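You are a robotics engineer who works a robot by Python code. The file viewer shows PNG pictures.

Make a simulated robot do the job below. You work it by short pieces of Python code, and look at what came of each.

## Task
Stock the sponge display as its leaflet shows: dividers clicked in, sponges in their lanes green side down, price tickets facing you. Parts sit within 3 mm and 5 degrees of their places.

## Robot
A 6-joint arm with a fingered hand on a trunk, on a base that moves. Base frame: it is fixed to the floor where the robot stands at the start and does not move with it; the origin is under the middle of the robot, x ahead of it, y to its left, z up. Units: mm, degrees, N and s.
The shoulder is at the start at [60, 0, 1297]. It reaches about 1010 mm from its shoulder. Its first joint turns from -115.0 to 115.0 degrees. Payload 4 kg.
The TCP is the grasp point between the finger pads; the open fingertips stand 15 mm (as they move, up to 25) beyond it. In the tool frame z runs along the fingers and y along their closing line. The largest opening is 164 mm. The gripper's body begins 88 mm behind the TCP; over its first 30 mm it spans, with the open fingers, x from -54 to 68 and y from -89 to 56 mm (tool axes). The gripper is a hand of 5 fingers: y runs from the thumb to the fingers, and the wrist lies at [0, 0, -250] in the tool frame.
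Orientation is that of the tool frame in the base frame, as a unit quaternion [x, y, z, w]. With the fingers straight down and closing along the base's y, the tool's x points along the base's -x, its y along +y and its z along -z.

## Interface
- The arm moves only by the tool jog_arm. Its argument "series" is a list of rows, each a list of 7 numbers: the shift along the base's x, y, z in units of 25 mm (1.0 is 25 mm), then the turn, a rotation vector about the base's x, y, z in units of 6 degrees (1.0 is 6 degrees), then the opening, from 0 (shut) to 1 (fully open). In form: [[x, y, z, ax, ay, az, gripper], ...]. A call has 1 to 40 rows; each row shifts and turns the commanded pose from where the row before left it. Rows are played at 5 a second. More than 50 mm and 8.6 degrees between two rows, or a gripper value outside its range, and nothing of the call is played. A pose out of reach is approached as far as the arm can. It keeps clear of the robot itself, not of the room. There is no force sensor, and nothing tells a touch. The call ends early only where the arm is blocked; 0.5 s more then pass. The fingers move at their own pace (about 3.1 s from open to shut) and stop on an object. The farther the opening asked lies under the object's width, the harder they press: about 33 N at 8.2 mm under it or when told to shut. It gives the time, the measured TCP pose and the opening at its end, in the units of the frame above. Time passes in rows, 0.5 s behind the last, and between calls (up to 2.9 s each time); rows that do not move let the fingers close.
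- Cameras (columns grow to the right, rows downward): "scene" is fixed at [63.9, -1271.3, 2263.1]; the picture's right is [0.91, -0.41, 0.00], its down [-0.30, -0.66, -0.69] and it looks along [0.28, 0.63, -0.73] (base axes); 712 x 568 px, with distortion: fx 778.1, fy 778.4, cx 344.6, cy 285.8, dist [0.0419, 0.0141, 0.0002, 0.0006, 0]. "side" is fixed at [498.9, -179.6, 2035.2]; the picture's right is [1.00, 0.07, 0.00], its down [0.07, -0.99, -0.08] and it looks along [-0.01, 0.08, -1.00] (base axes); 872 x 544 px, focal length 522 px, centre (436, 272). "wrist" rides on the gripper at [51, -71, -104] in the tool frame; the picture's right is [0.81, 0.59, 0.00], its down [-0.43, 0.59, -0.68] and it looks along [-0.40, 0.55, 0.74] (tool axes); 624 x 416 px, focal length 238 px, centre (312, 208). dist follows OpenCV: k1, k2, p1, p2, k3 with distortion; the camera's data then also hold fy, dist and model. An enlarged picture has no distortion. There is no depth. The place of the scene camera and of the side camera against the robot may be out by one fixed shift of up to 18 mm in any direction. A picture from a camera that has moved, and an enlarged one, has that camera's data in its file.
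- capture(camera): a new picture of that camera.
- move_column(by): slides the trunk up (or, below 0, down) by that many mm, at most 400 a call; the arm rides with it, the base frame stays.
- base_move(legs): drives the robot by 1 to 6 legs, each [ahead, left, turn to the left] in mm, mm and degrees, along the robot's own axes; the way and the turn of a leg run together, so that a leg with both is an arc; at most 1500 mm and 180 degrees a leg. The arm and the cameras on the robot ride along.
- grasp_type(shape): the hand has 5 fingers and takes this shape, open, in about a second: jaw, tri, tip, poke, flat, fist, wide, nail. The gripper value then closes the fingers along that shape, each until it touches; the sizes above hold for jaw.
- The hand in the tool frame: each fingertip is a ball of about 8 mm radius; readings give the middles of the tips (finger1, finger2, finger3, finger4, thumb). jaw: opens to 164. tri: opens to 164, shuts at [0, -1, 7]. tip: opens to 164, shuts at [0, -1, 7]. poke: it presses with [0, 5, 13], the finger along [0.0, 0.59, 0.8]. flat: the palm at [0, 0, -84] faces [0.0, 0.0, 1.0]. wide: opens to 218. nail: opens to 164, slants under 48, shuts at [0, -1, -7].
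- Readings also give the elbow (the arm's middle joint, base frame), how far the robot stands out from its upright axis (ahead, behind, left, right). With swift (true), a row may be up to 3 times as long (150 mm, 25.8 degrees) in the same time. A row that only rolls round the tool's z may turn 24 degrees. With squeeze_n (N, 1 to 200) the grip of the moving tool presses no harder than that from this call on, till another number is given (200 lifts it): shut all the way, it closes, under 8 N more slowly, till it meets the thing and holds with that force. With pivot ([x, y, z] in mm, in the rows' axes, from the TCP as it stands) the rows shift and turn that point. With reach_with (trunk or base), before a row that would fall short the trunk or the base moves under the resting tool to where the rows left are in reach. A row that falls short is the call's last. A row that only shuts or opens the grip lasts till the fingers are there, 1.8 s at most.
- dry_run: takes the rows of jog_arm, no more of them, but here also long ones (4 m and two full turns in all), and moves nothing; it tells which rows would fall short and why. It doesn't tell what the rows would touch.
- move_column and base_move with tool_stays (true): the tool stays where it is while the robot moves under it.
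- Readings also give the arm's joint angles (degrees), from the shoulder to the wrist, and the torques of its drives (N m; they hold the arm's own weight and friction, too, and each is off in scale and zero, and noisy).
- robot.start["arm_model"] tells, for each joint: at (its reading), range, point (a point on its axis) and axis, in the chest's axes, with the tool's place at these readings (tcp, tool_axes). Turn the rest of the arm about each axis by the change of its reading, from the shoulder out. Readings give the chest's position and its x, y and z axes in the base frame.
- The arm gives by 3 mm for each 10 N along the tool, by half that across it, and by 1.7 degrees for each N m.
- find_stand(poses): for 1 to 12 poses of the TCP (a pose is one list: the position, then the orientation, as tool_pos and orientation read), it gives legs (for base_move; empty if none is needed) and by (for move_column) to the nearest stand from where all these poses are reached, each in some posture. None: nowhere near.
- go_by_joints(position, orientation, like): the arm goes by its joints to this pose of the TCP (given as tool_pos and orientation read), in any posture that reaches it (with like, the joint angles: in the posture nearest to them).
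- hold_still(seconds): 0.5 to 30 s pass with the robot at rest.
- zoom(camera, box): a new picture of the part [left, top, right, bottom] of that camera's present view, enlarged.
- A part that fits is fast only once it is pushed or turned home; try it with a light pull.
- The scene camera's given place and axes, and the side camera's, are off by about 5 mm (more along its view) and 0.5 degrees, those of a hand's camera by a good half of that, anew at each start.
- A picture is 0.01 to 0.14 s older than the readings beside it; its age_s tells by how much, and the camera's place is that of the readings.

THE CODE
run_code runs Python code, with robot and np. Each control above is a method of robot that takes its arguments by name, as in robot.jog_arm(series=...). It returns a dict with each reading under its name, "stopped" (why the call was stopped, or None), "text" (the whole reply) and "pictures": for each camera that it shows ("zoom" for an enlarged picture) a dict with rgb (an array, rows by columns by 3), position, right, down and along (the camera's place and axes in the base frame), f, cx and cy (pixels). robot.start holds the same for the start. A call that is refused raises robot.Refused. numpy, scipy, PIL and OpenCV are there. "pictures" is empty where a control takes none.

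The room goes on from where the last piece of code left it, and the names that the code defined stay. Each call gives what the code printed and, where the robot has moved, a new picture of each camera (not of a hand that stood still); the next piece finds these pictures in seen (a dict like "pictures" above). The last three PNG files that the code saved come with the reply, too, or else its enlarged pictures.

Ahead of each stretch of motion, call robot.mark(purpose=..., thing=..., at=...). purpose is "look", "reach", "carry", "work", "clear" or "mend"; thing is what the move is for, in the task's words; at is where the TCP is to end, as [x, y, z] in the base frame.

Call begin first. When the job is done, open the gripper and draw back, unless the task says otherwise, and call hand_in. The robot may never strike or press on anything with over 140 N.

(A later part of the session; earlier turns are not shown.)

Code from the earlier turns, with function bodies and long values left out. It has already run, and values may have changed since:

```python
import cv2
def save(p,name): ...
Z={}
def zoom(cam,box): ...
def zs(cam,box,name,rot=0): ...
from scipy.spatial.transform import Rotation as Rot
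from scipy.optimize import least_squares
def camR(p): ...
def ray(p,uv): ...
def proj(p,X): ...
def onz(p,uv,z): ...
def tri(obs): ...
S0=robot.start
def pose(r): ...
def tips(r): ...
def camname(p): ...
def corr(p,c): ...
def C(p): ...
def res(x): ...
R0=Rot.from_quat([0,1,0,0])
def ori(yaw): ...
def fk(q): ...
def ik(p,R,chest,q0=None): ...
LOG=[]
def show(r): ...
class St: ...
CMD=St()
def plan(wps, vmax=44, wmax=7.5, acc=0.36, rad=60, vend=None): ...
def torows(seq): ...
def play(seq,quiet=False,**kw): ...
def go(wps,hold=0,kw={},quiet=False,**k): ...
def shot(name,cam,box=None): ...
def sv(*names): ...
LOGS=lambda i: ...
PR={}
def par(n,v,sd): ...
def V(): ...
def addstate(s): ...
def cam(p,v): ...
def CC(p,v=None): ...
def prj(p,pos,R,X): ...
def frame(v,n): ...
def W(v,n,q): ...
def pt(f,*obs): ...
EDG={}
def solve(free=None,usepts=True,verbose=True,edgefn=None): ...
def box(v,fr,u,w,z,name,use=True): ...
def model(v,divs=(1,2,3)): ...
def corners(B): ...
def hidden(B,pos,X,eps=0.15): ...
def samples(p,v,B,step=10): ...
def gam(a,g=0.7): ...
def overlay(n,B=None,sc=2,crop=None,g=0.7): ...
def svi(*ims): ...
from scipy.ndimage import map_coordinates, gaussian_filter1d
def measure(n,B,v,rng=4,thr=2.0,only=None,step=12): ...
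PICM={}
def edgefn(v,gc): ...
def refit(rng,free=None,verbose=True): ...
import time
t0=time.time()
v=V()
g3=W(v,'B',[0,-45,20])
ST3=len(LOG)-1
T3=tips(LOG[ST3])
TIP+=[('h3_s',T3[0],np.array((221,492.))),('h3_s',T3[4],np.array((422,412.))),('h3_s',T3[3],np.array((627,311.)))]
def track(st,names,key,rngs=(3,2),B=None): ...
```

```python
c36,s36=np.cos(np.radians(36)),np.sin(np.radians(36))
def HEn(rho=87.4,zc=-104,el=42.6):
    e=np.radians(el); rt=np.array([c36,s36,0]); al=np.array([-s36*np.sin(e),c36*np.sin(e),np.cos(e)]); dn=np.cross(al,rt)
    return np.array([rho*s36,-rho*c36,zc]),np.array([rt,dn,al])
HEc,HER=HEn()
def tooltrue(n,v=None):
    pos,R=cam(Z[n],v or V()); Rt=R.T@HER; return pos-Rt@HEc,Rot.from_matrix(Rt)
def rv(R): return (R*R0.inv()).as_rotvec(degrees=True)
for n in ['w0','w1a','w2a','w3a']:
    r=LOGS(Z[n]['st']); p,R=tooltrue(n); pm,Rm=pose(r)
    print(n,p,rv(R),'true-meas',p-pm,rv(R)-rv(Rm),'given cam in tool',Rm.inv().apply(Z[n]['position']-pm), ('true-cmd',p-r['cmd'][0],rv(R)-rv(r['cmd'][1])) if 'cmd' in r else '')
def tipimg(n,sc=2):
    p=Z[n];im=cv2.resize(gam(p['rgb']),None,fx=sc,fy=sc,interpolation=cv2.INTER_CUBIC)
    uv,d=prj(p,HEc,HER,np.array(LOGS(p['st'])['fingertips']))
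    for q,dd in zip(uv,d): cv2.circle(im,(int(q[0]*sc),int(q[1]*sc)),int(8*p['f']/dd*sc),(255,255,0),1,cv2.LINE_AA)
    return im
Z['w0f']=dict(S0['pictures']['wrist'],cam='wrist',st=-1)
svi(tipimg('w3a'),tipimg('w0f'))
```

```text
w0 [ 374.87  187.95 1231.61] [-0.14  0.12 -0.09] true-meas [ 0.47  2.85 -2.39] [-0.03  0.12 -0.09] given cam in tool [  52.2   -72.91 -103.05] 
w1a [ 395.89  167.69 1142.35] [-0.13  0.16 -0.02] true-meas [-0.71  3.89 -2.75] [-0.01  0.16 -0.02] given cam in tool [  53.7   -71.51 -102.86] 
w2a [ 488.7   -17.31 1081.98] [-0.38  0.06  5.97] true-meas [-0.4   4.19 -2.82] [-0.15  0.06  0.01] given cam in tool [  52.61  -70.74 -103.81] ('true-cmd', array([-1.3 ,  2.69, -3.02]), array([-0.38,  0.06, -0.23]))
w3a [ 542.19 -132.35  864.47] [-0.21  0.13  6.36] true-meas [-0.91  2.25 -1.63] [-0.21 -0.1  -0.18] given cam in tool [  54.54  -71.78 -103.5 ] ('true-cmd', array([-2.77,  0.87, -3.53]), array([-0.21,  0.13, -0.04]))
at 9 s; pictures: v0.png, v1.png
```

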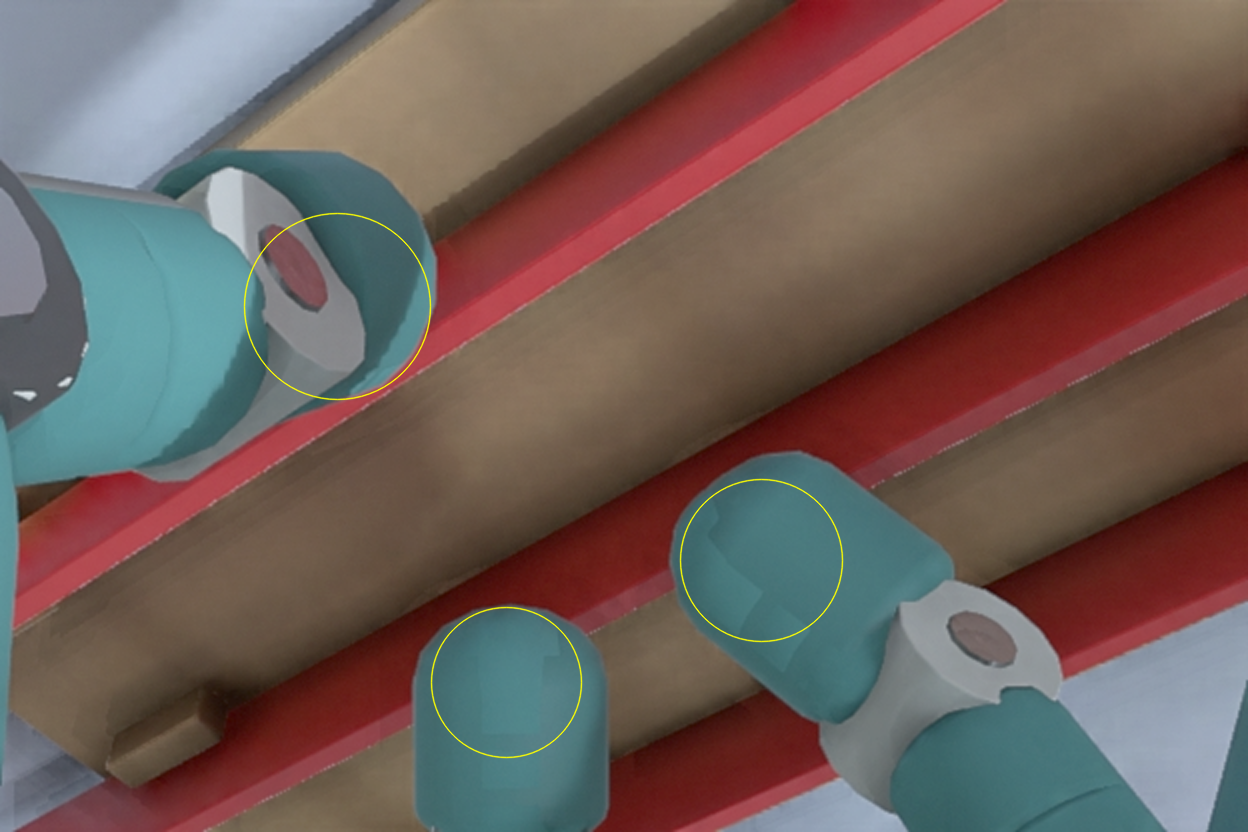

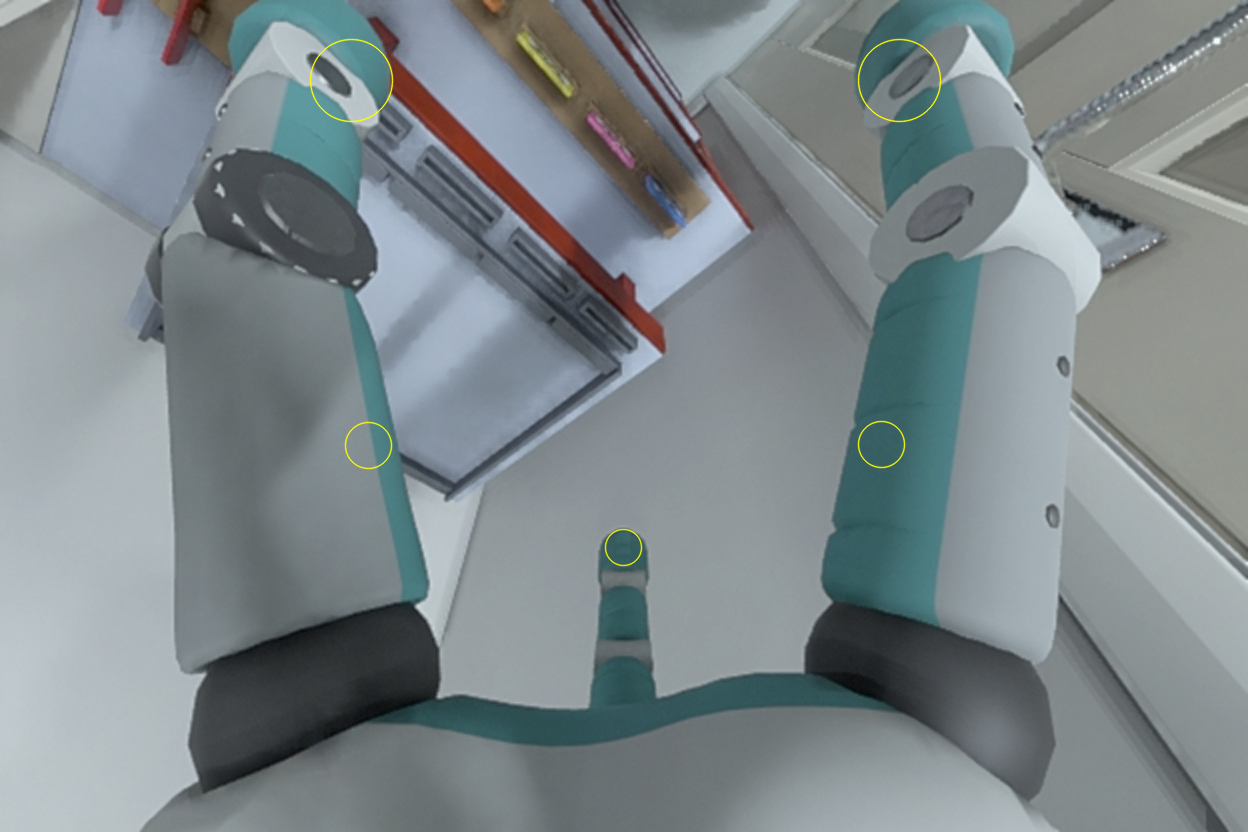

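```python
TIP=[]
gm=np.mean([pose(LOGS(Z[n]['st']))[1].inv().apply(Z[n]['position']-pose(LOGS(Z[n]['st']))[0]) for n in ['w0','w1a','w2a','w3a']],0)
h=HER@(HEc-gm); print(h)
for i in range(3): PR[f'he{i}'][1]=h[i];PR[f'he{i}'][2]=0.4
s=solve(edgefn=edgefn)
for n in ['w0','w1a','w2a','w3a']:
    r=LOGS(Z[n]['st']); p,R=tooltrue(n); pm,Rm=pose(r)
    print(n,p,rv(R),'true-meas',p-pm,rv(R)-rv(Rm), ('true-cmd',p-r['cmd'][0],rv(R)-rv(r['cmd'][1])) if 'cmd' in r else '')
v=V(); print(W(v,'B',[0,-45+v['d3v'],20]))
```

```text
[-0.93  1.9   0.8 ]
cost 873.1963211189441 9118
scene0=-2.74(2.90), scene1=-7.83(1.38), scene2=-8.03(1.15), scene3=0.14(0.02), scene4=0.06(0.02), scene5=0.28(0.13), side0=-0.55(0.87), side1=-7.38(0.82), side2=-8.85(0.91), side3=0.14(0.03), side4=0.01(0.02), side5=0.23(0.13), he0=-0.91(0.40), he1=1.90(0.40), he2=0.80(0.40), he3=-0.12(0.06), he4=0.05(0.10), he5=-0.05(0.11), Dx=648.63(0.79), Dy=192.65(0.82), Dz=960.74(0.67), Da=6.37(0.13), pu0=-179.72(0.14), pu1=160.63(0.13), pv=179.80(0.14), pt=22.46(0.19), Lw=144.88(0.11), wi=154.34(0.12), wo=159.91(0.12), hw=19.26(0.06), Li=140.90(0.11), Lr=129.31(0.10), hr=11.38(0.05), pitch=78.06(0.06), sw=5.01(0.10), tu=-169.24(0.13), ta=5.63(0.02), tb=31.93(0.05), tia=2.67(0.02), tib=28.89(0.08), th=15.78(0.07), fh=45.00(10.00), ft=5.00(2.00), Bx=540.50(0.66), By=-93.34(0.69), Bz=808.27(0.71), Ba=6.35(0.13), bu=109.87(0.09), bv=69.88(0.06), bt=7.31(0.13), dl=139.61(0.15), dt=1.85(0.01), dh=19.68(0.06), dp=45.02(0.04), ku=90.15(0.09), kl=9.95(0.05), kw=8.98(0.05), kg=2.61(0.07), kh=7.40(0.11), Tx=402.47(0.74), Ty=156.60(0.65), Tz=808.33(0.72), Ta=7.83(0.13), tbu=30.06(0.04), tbv=159.95(0.13), d1u=0.11(0.18), d1v=0.26(0.05), d2u=-0.12(0.17), d2v=0.20(0.04), d3u=-0.03(0.20), d3v=0.16(0.05), n-1_0=-0.26(0.60), n-1_1=0.55(0.64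), n-1_2=0.15(0.53), n-1_3=-0.01(0.07), n-1_4=-0.05(0.07), n-1_5=0.01(0.07), n2_0=0.23(0.56), n2_1=0.10(0.53), n2_2=0.03(0.51), n2_3=0.06(0.07), n2_4=0.05(0.06), n2_5=0.17(0.07), n3_0=-0.42(0.52), n3_1=-0.10(0.49), n3_2=-0.92(0.51), n3_3=-0.06(0.06), n3_4=-0.02(0.06), n3_5=-0.03(0.07), n4_0=0.45(0.66), n4_1=-0.47(0.54), n4_2=0.55(0.55), n4_3=-0.01(0.07), n4_4=0.03(0.07), n4_5=-0.15(0.08)
w0 [ 375.01  184.4  1233.76] [-0.15  0.12 -0.04] true-meas [ 0.61 -0.7  -0.24] [-0.03  0.12 -0.04] 
w1a [ 396.04  164.14 1144.52] [-0.13  0.16  0.04] true-meas [-0.56  0.34 -0.58] [-0.02  0.16  0.04] 
w2a [ 489.03  -20.75 1084.14] [-0.38  0.06  6.03] true-meas [-0.07  0.75 -0.66] [-0.15  0.06  0.07] ('true-cmd', array([-0.97, -0.75, -0.86]), array([-0.38,  0.06, -0.17]))
w3a [ 542.62 -135.71  866.67] [-0.21  0.13  6.42] true-meas [-0.48 -1.11  0.57] [-0.21 -0.1  -0.12] ('true-cmd', array([-2.34, -2.49, -1.33]), array([-0.21,  0.13,  0.02]))
[ 545.46 -137.9   828.27]
at 9 s; pictures: none, as the robot has not moved
```

```python
v=V(); UD=np.array([np.cos(np.radians(v['Da'])),np.sin(np.radians(v['Da'])),0]); VD=np.array([-UD[1],UD[0],0]); ZZ=np.array([0,0,1.])
pt_,Rt_=tooltrue('w3a')
tgt=W(v,'B',[0,-45+v['d3v']+0.7,20]); Rg=ori(v['Ba'])
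dR=Rg*Rt_.inv()
seq=plan([(CMD.p+tgt-pt_,dR*CMD.R,24)],vmax=16,acc=0.5)
seq+=[(seq[-1][0],seq[-1][1],0.0)]*2
r=play(seq)
def wshots(tag):
    st=len(LOG)-1; addstate(st)
    shot(tag,'wrist'); shot(tag+'a','wrist',[230,110,430,243]); shot(tag+'b','wrist',[340,20,540,153]); shot(tag+'c','wrist',[200,200,400,333]); return st
st=wshots('w4'); shot('h4_s','scene',[265,255,395,365])
svi(overlay('w4a'),overlay('h4_s'))
```

```text
t 11.8 pos [ 545.8 -135.7  829.6] rot [0.34 0.   6.54] open 2.0 stopped None
  tips [[98.9, -32.0, -1.3], [5.1, 7.2, 9.1], [-5.2, 6.6, 6.9], [-99.2, -30.7, -1.4], [0.0, -6.2, 3.9]]
  q [14.3, 44.5, 0.0, 110.8, 0.8, 24.8, -111.5] tau [0.66, -19.61, 0.7, -5.03, -0.02, 0.03, -0.01] chest [22.2, -19.4, 1207.2]
  meas-cmd [-1.93 -0.98 -0.  ] [0.13 0.14 0.2 ] rows 6 open 2.0
at 12 s; pictures: scene, wrist, side, v0.png, v1.png
```

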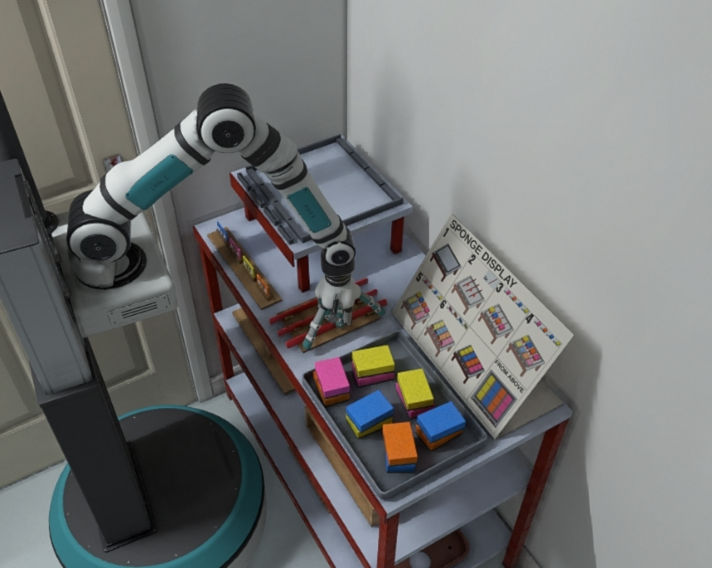

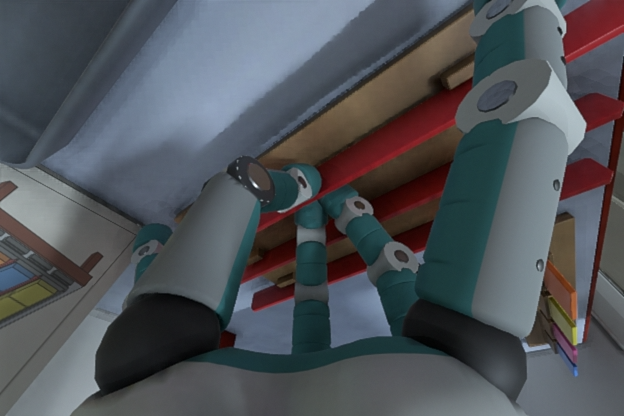

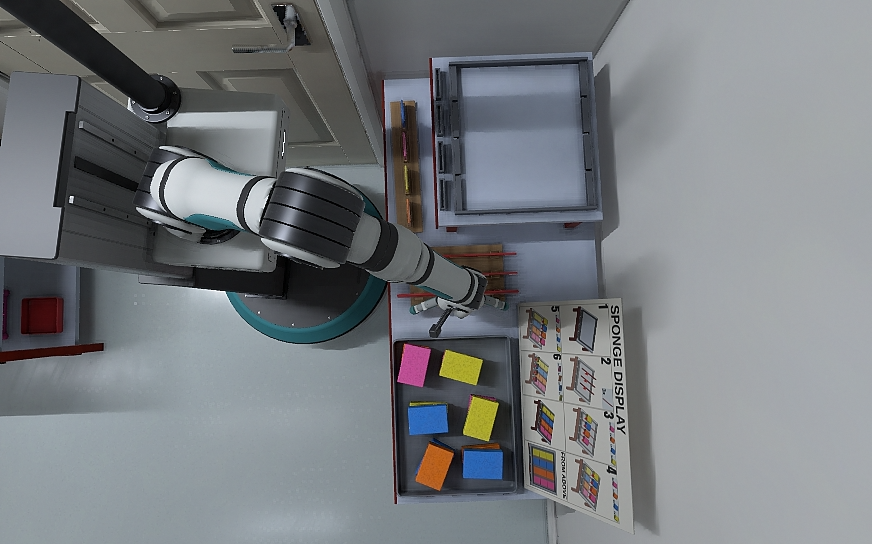

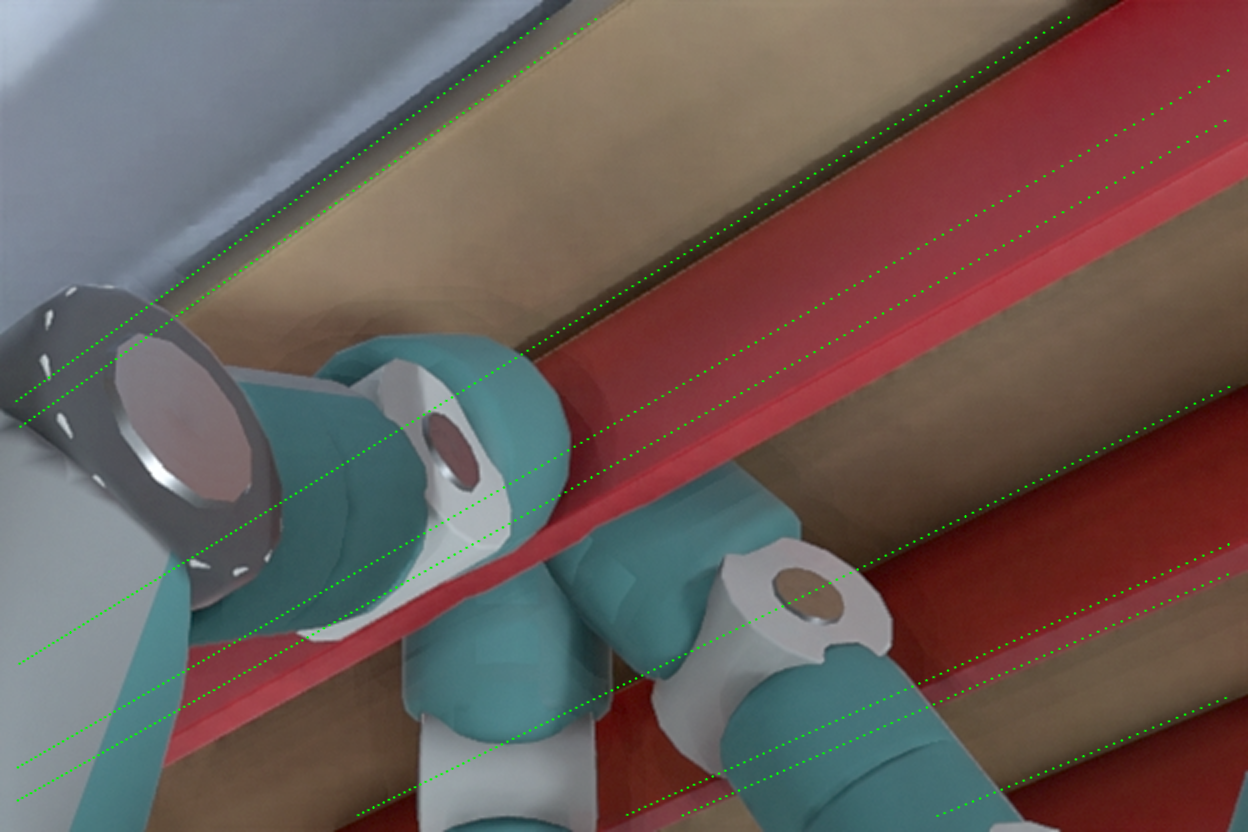

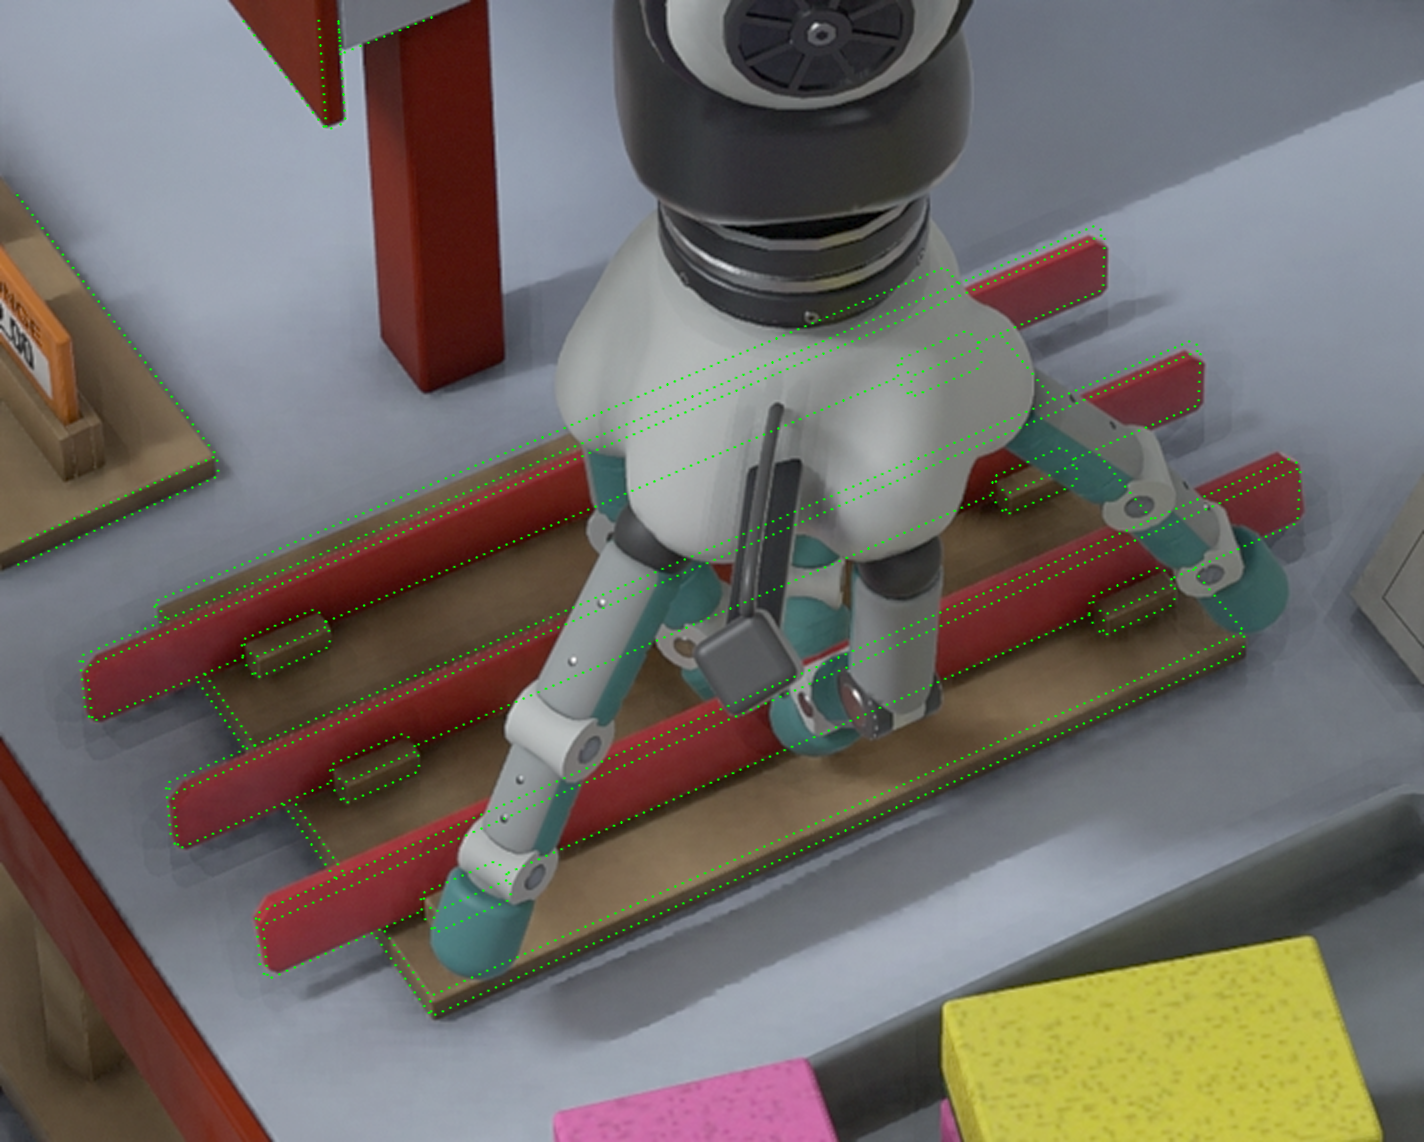

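```python
shot('e4n_s','scene',[275,310,345,366]); shot('e4_t','side',[385,240,530,330]); shot('w4d','wrist',[470,0,624,103])
svi(overlay('e4n_s',sc=1),overlay('e4_t',sc=2),overlay('w4b'))
```

```text
at 12 s; pictures: v0.png, v1.png, v2.png
```

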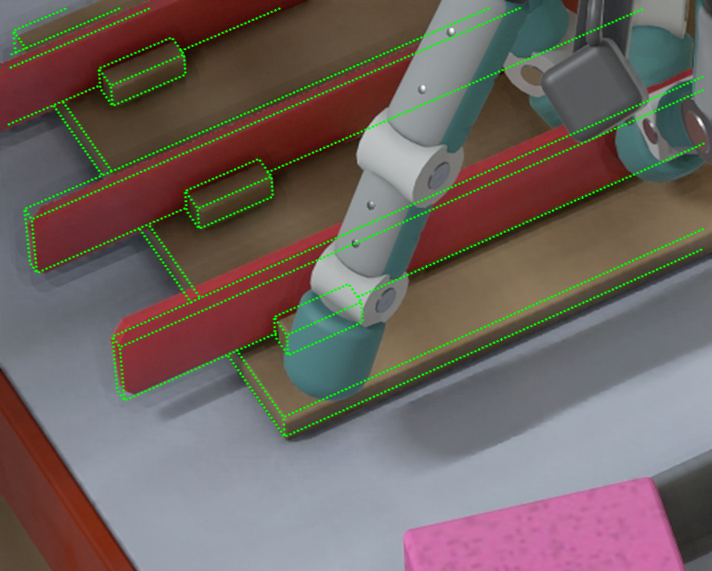

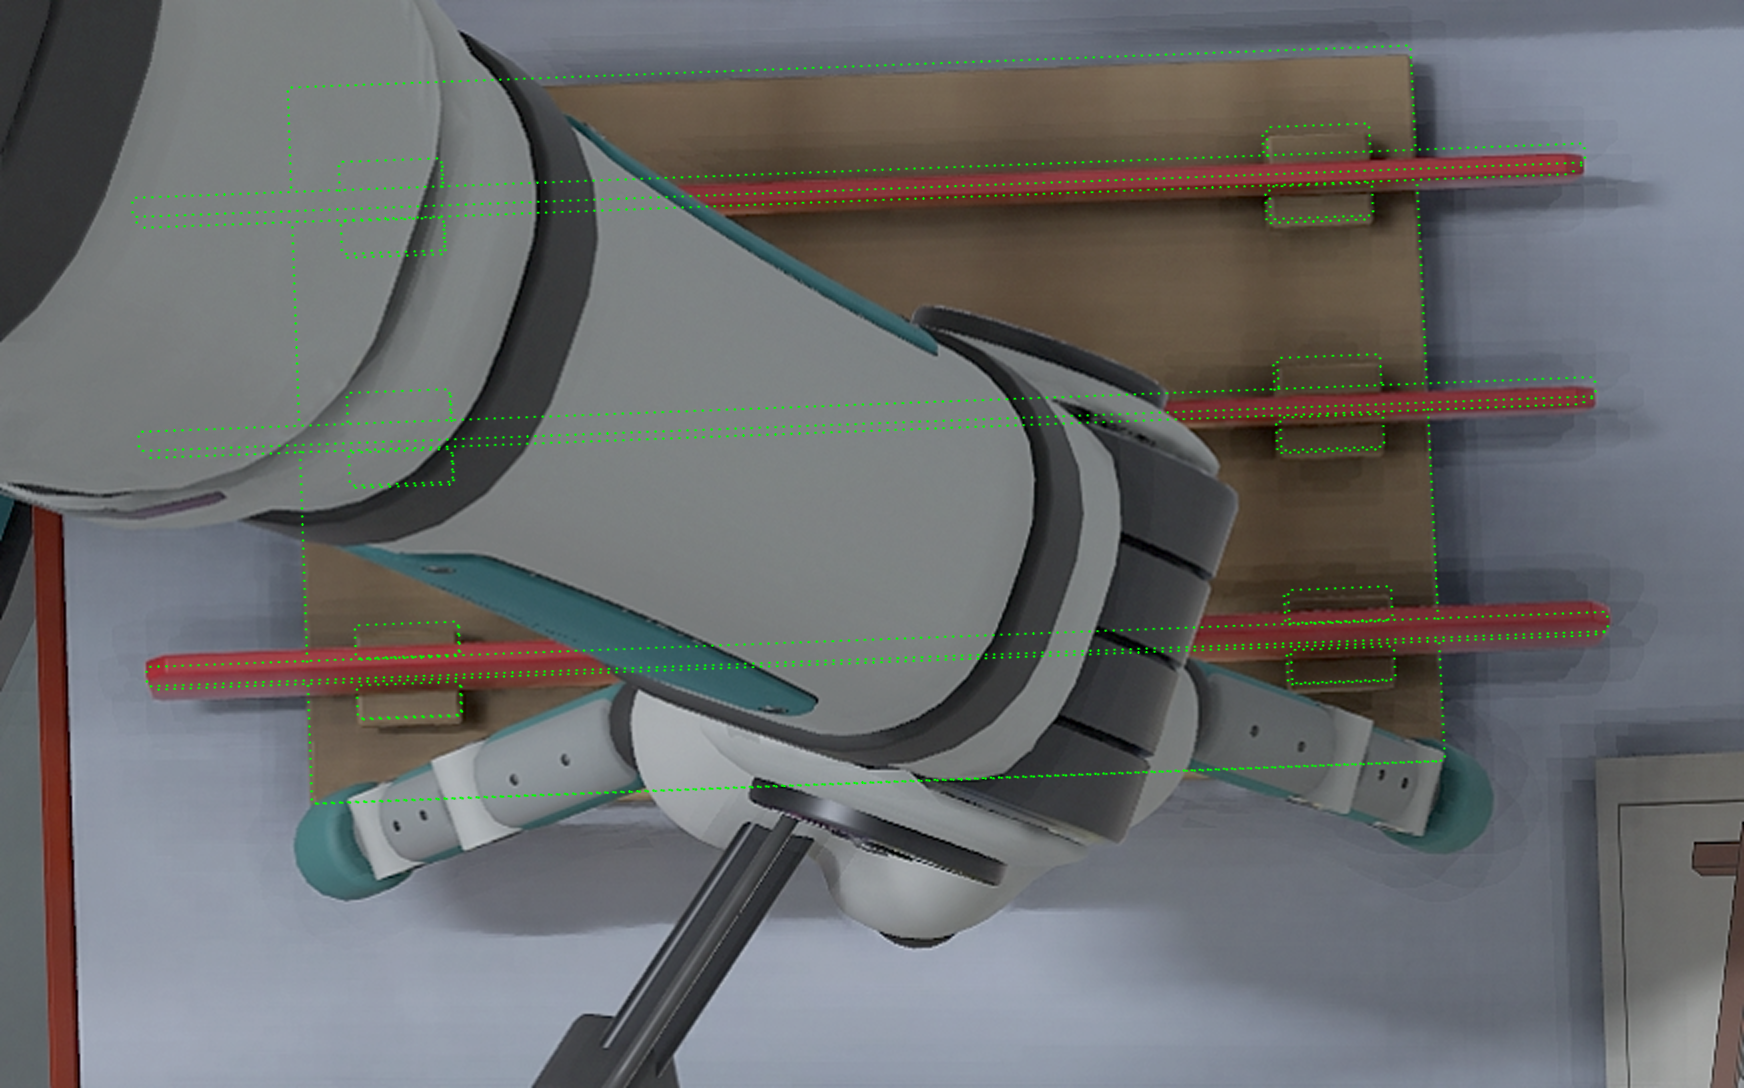

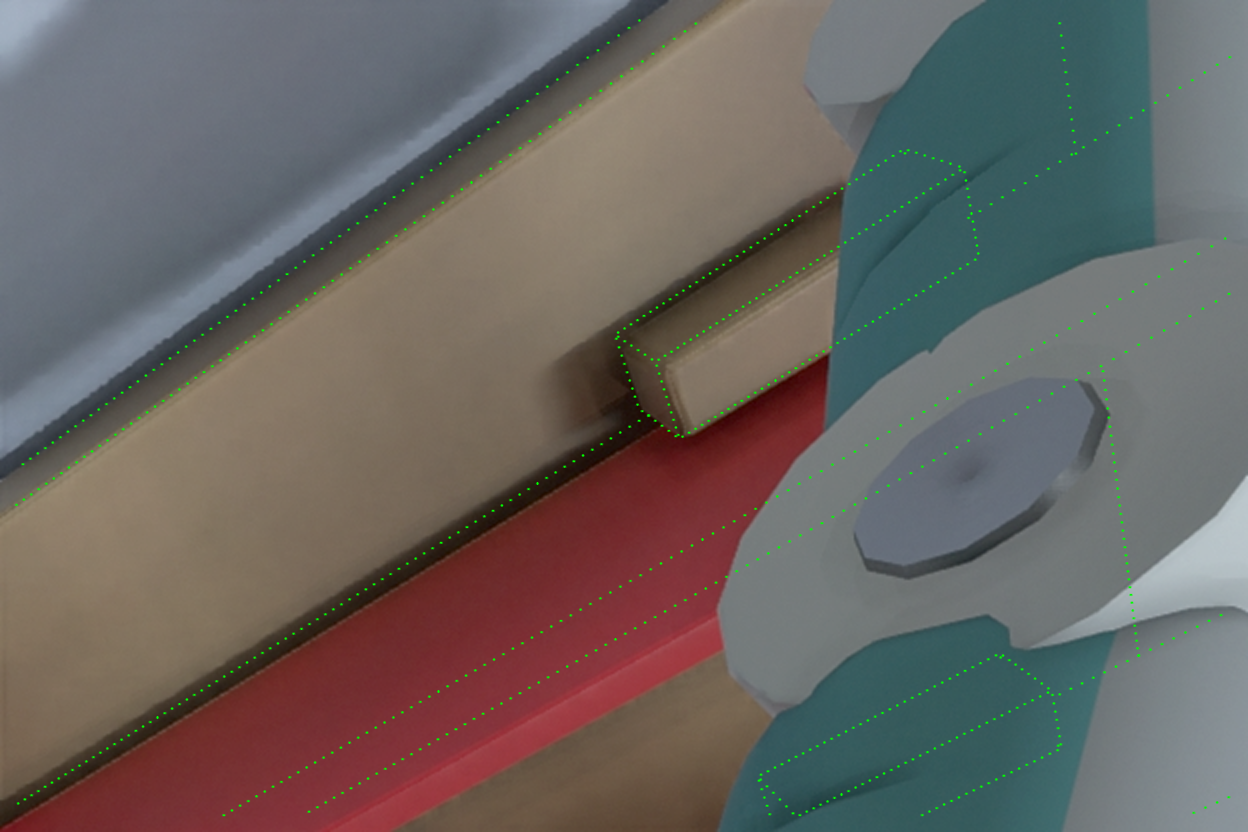

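```python
robot.mark(purpose='mend',thing='divider',at=[float(x) for x in CMD.p])
r=play([(CMD.p,CMD.R,0.0)]*2,squeeze_n=8)
st=wshots('w5'); shot('e5n_s','scene',[275,310,345,366]); shot('e5_t','side',[385,240,530,330])
svi(overlay('e5n_s',sc=1),overlay('e5_t',sc=1),overlay('w5a'))
```

```text
t 12.7 pos [ 545.9 -135.8  829.8] rot [0.34 0.   6.54] open 1.0 stopped None
  tips [[88.7, -29.6, 5.9], [5.3, 8.6, 7.9], [-6.2, 8.1, 7.5], [-88.7, -28.8, 5.7], [0.0, -6.5, 5.3]]
  q [14.3, 44.5, 0.0, 110.8, 0.7, 24.8, -111.5] tau [0.46, -19.21, 0.71, -4.86, 0.02, 0.06, -0.02] chest [22.2, -19.4, 1207.2]
  meas-cmd [-1.83 -1.08  0.2 ] [0.13 0.14 0.2 ] rows 2 open 1.0
at 13 s; pictures: scene, wrist, side, v0.png, v1.png, v2.png
```

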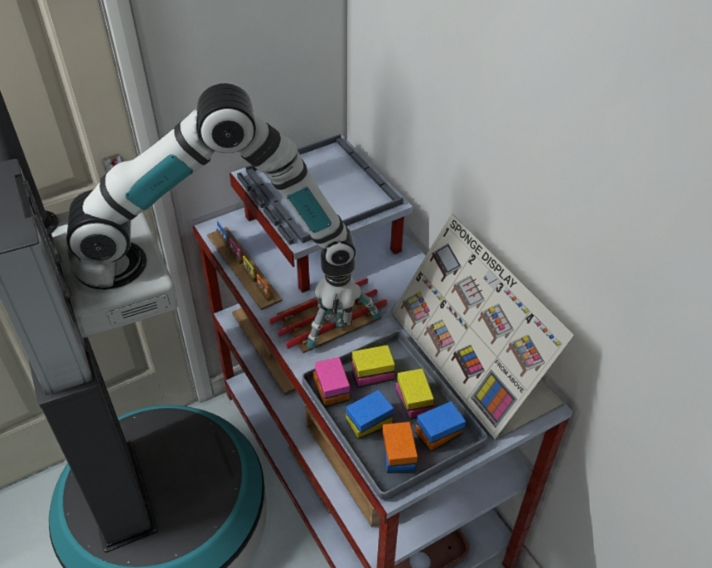

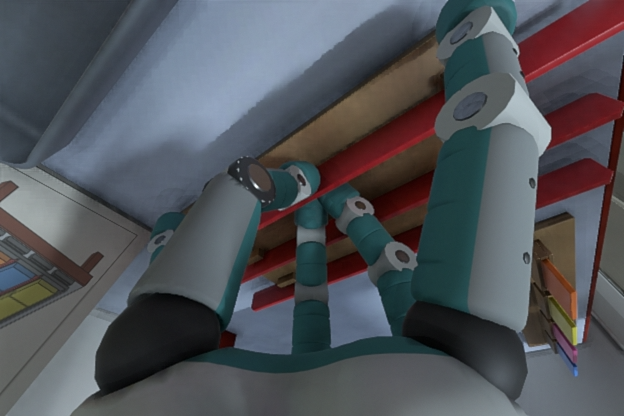

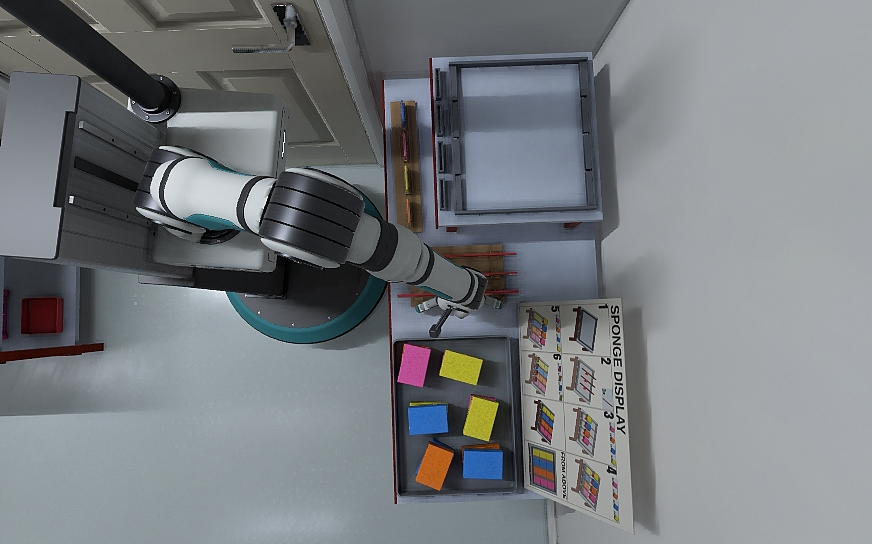

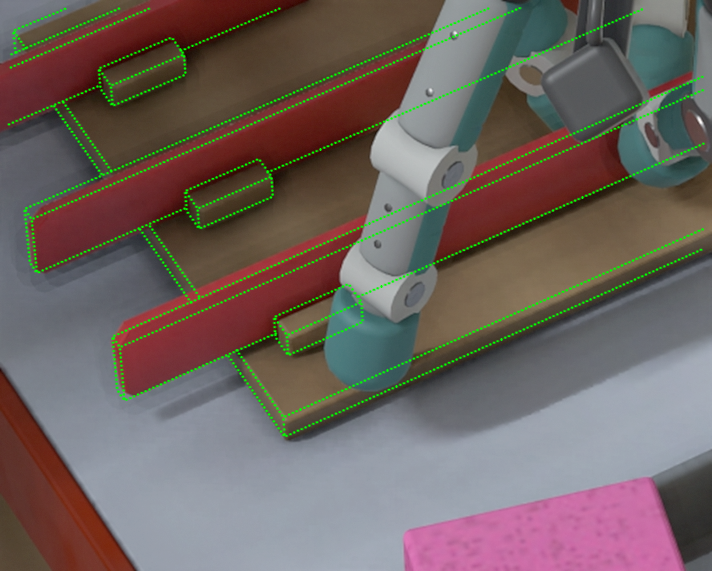

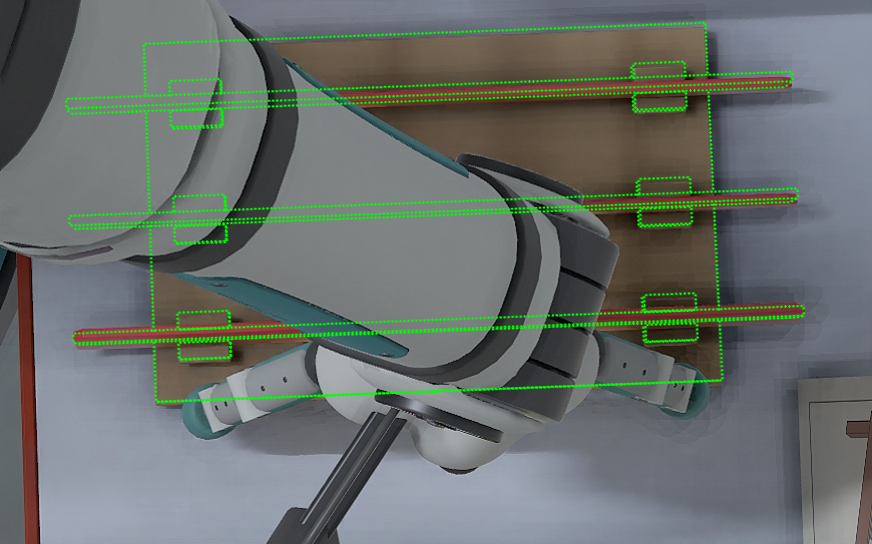

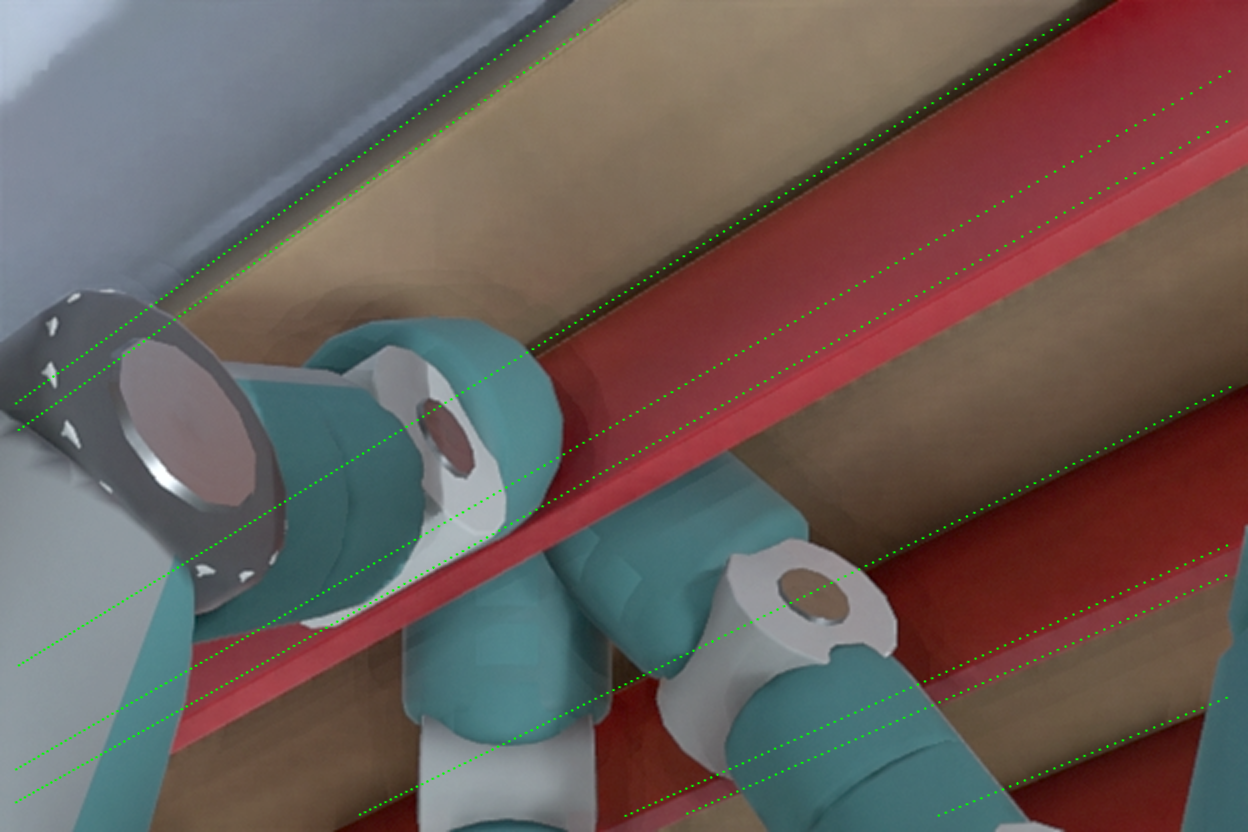

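```python
print(LOG[-1]['text'])
def obox(x,half,name,use=True):
    return dict(o=np.array(x[:3]),R=(Rot.from_euler('z',x[5],degrees=True)*Rot.from_euler('y',x[4],degrees=True)*Rot.from_euler('x',x[3],degrees=True)).as_matrix(),lo=-np.array(half,float),hi=np.array(half,float),name=name,use=use)
def fitobj(names,x0,mk,static,rngs=(6,4,2.5),sd=(5,5,5,8,3,3),st=None,thr=2.0,verbose=True,usestatic=None):
    # mk(x) -> list of boxes; static: list of boxes that hide and (for the wrist state st) fix the camera
    x=np.array(x0,float);nx=len(x)
    for rng in rngs:
        v=V();n0=len(mk(x)); B=mk(x)+static
        E={n:measure(n,B,v,rng=rng,thr=thr,only=None if (Z[n]['cam']=='wrist' and st is not None) else (lambda s,nm=[b['name'] for b in B[:n0]]:s in nm)) for n in names}
        Cs=corners(static)
        def res(y):
            vv=dict(v);r=[(y[:nx]-x0)/np.array(sd)]
            if st is not None:
                vv.update({f'n{st}_{i}':y[nx+i] for i in range(6)}); r.append(y[nx:]/np.array([1,1,1,.12,.12,.12]))
            Cn=np.concatenate([corners(mk(y[:nx])),Cs])
            for n,e in E.items():
                X=Cn[e['I'],e['A']]*(1-e['t'])+Cn[e['I'],e['C']]*e['t']
                r.append(((prj(Z[n],*cam(Z[n],vv),X)[0]-e['m'])*e['nr']).sum(1)*e['w']/0.7)
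            return np.concatenate(r)
        y0=np.r_[x,[v[f'n{st}_{i}'] for i in range(6)]] if st is not None else x
        s=least_squares(res,y0,loss='soft_l1' if rng>3 else 'cauchy'); x=s.x[:nx]
        if st is not None:
            for i in range(6): PR[f'n{st}_{i}'][0]=s.x[nx+i]
    if verbose:
        sdv=np.sqrt(np.diag(np.linalg.pinv(s.jac.T@s.jac)))
        print('fit',x,'sd',sdv[:nx],'cam',s.x[nx:],{n:int((e['I']<n0).sum()) for n,e in E.items()},'med',round(float(np.median(abs(s.fun)))*.7,2))
    return x
DH=(139.5,1.9,9.9)
mkdiv=lambda x:[obox(x,DH,'held')]
def rack(x,divs):
    v=V(); B=[b for b in model(v,divs) if b['name'][:3] in('boa','blk','div')]; o=obox(x,(1,1,1),'')
    for b in B: b['o']=o['o'];b['R']=o['R']
    return B
def dispB(): return [b for b in model(V(),()) if b['name'][:3] not in('boa','blk','div')]
v=V(); xb=fitobj(['e5n_s','e5_t'],[v['Bx'],v['By']-1,v['Bz'],0,0,v['Ba']],lambda x:rack(x,(1,2)),dispB())
c=W(v,'B',[0,-44,11]); xd=fitobj(['e5n_s','e5_t','w5a','w5b'],[*c,-11,0,6.35],mkdiv,rack(xb,(1,2))+dispB(),rngs=(10,6,4,2.5),st=st)
B=mkdiv(xd)+rack(xb,(1,2))
svi(overlay('e5n_s',B,sc=1),overlay('e5_t',B,sc=1),overlay('w5a',B))
print(tooltrue('w5a')[0],rv(tooltrue('w5a')[1]))
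```

```text
clock: 12.7
tool_pos: [545.9, -135.8, 829.8]
orientation: [-0.057, 0.998, 0.003, 0.0]
opening: 1.0
shape: tri
fingertips: [[88.7, -29.6, 5.9], [5.3, 8.6, 7.9], [-6.2, 8.1, 7.5], [-88.7, -28.8, 5.7], [0.0, -6.5, 5.3]]
joint angles: [14.3, 44.5, 0.0, 110.8, 0.7, 24.8, -111.5]
joint torques: [0.46, -19.21, 0.71, -4.86, 0.02, 0.06, -0.02]
elbow: [348.8, -87.3, 1433.1]
joints allow a turn about the tool's z of: [280.0, -60.0]
trunk travel left (down, up): [-735.0, 255.0]
robot x, y, heading: [20.3, -20.9, 0.2]
stands out: [629.0, 324.0, 308.0, 308.0]
chest position: [22.2, -19.4, 1207.2]
chest axes: [[1.0, 0.0, -0.0017], [0.0, 1.0, -0.0003], [0.0017, 0.0003, 1.0]]
fit [540.5  -95.   808.69   0.16  -0.07   6.28] sd [0.05 0.04 0.16 0.06 0.09 0.02] cam [] {'e5n_s': 269, 'e5_t': 329} med 0.38
fit [ 545.42 -138.28  820.22  -10.96   -0.01    6.31] sd [0.09 0.04 0.09 0.12 0.06 0.02] cam [ 1.16 -1.34 -0.6   0.02  0.01 -0.  ] {'e5n_s': 105, 'e5_t': 116, 'w5a': 103, 'w5b': 57} med 0.3
[ 548.62 -136.29  829.34] [0.25 0.11 6.5 ]
at 13 s; pictures: v0.png, v1.png, v2.png
```

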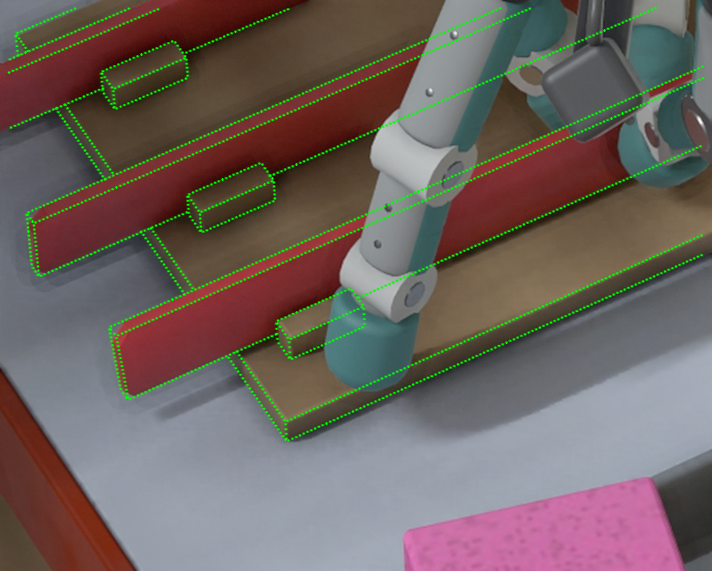

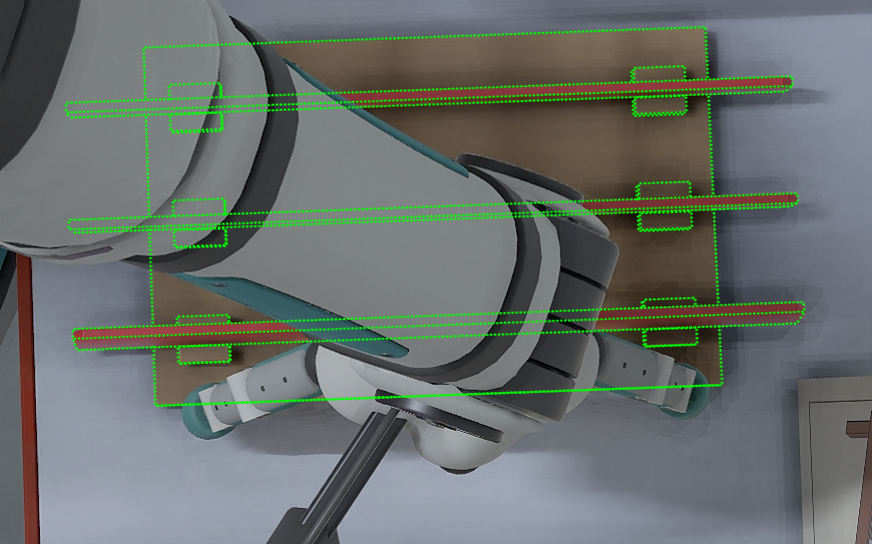

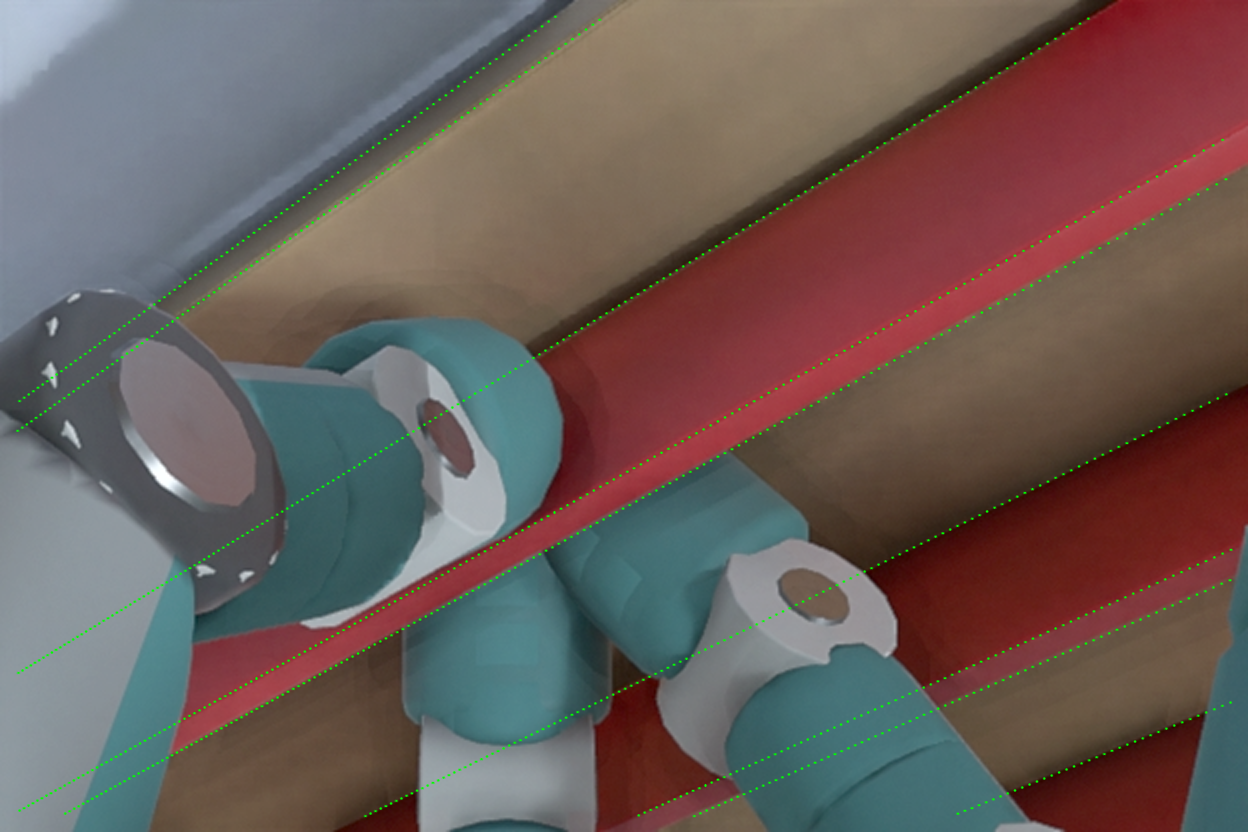

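```python
v=V(); robot.mark(purpose='carry',thing='divider',at=[float(x) for x in W(v,'D',[0,78,20])])
p0=CMD.p.copy()
seq=[(p0+[0,0,z],CMD.R,0.0) for z in (2,5,10,18,28,36,40)]
r=play(seq)
st=wshots('w6'); shot('e6n_s','scene',[265,270,395,370]); shot('e6_t','side',[385,240,530,330])
B=mkdiv(xd+[0,0,40,0,0,0])+rack(xb,(1,2))
svi(overlay('e6n_s',B,sc=1),overlay('e6_t',B,sc=1),overlay('w6a',B,sc=1))
```

```text
t 14.5 pos [ 547.3 -136.6  870.8] rot [0.34 0.   6.54] open 1.1 stopped None
  tips [[88.7, -29.6, 5.9], [6.6, 9.2, 8.7], [-6.4, 9.9, 8.3], [-88.7, -28.8, 5.7], [0.3, -6.2, 5.3]]
  q [14.3, 38.9, 0.0, 112.5, 0.6, 28.6, -111.4] tau [0.68, -18.06, 0.8, -5.56, -0.03, 0.11, -0.05] chest [22.0, -19.3, 1207.2]
  meas-cmd [-0.43 -1.88  1.2 ] [0.13 0.14 0.2 ] rows 7 open 1.1
at 15 s; pictures: scene, wrist, side, v0.png, v1.png, v2.png
```

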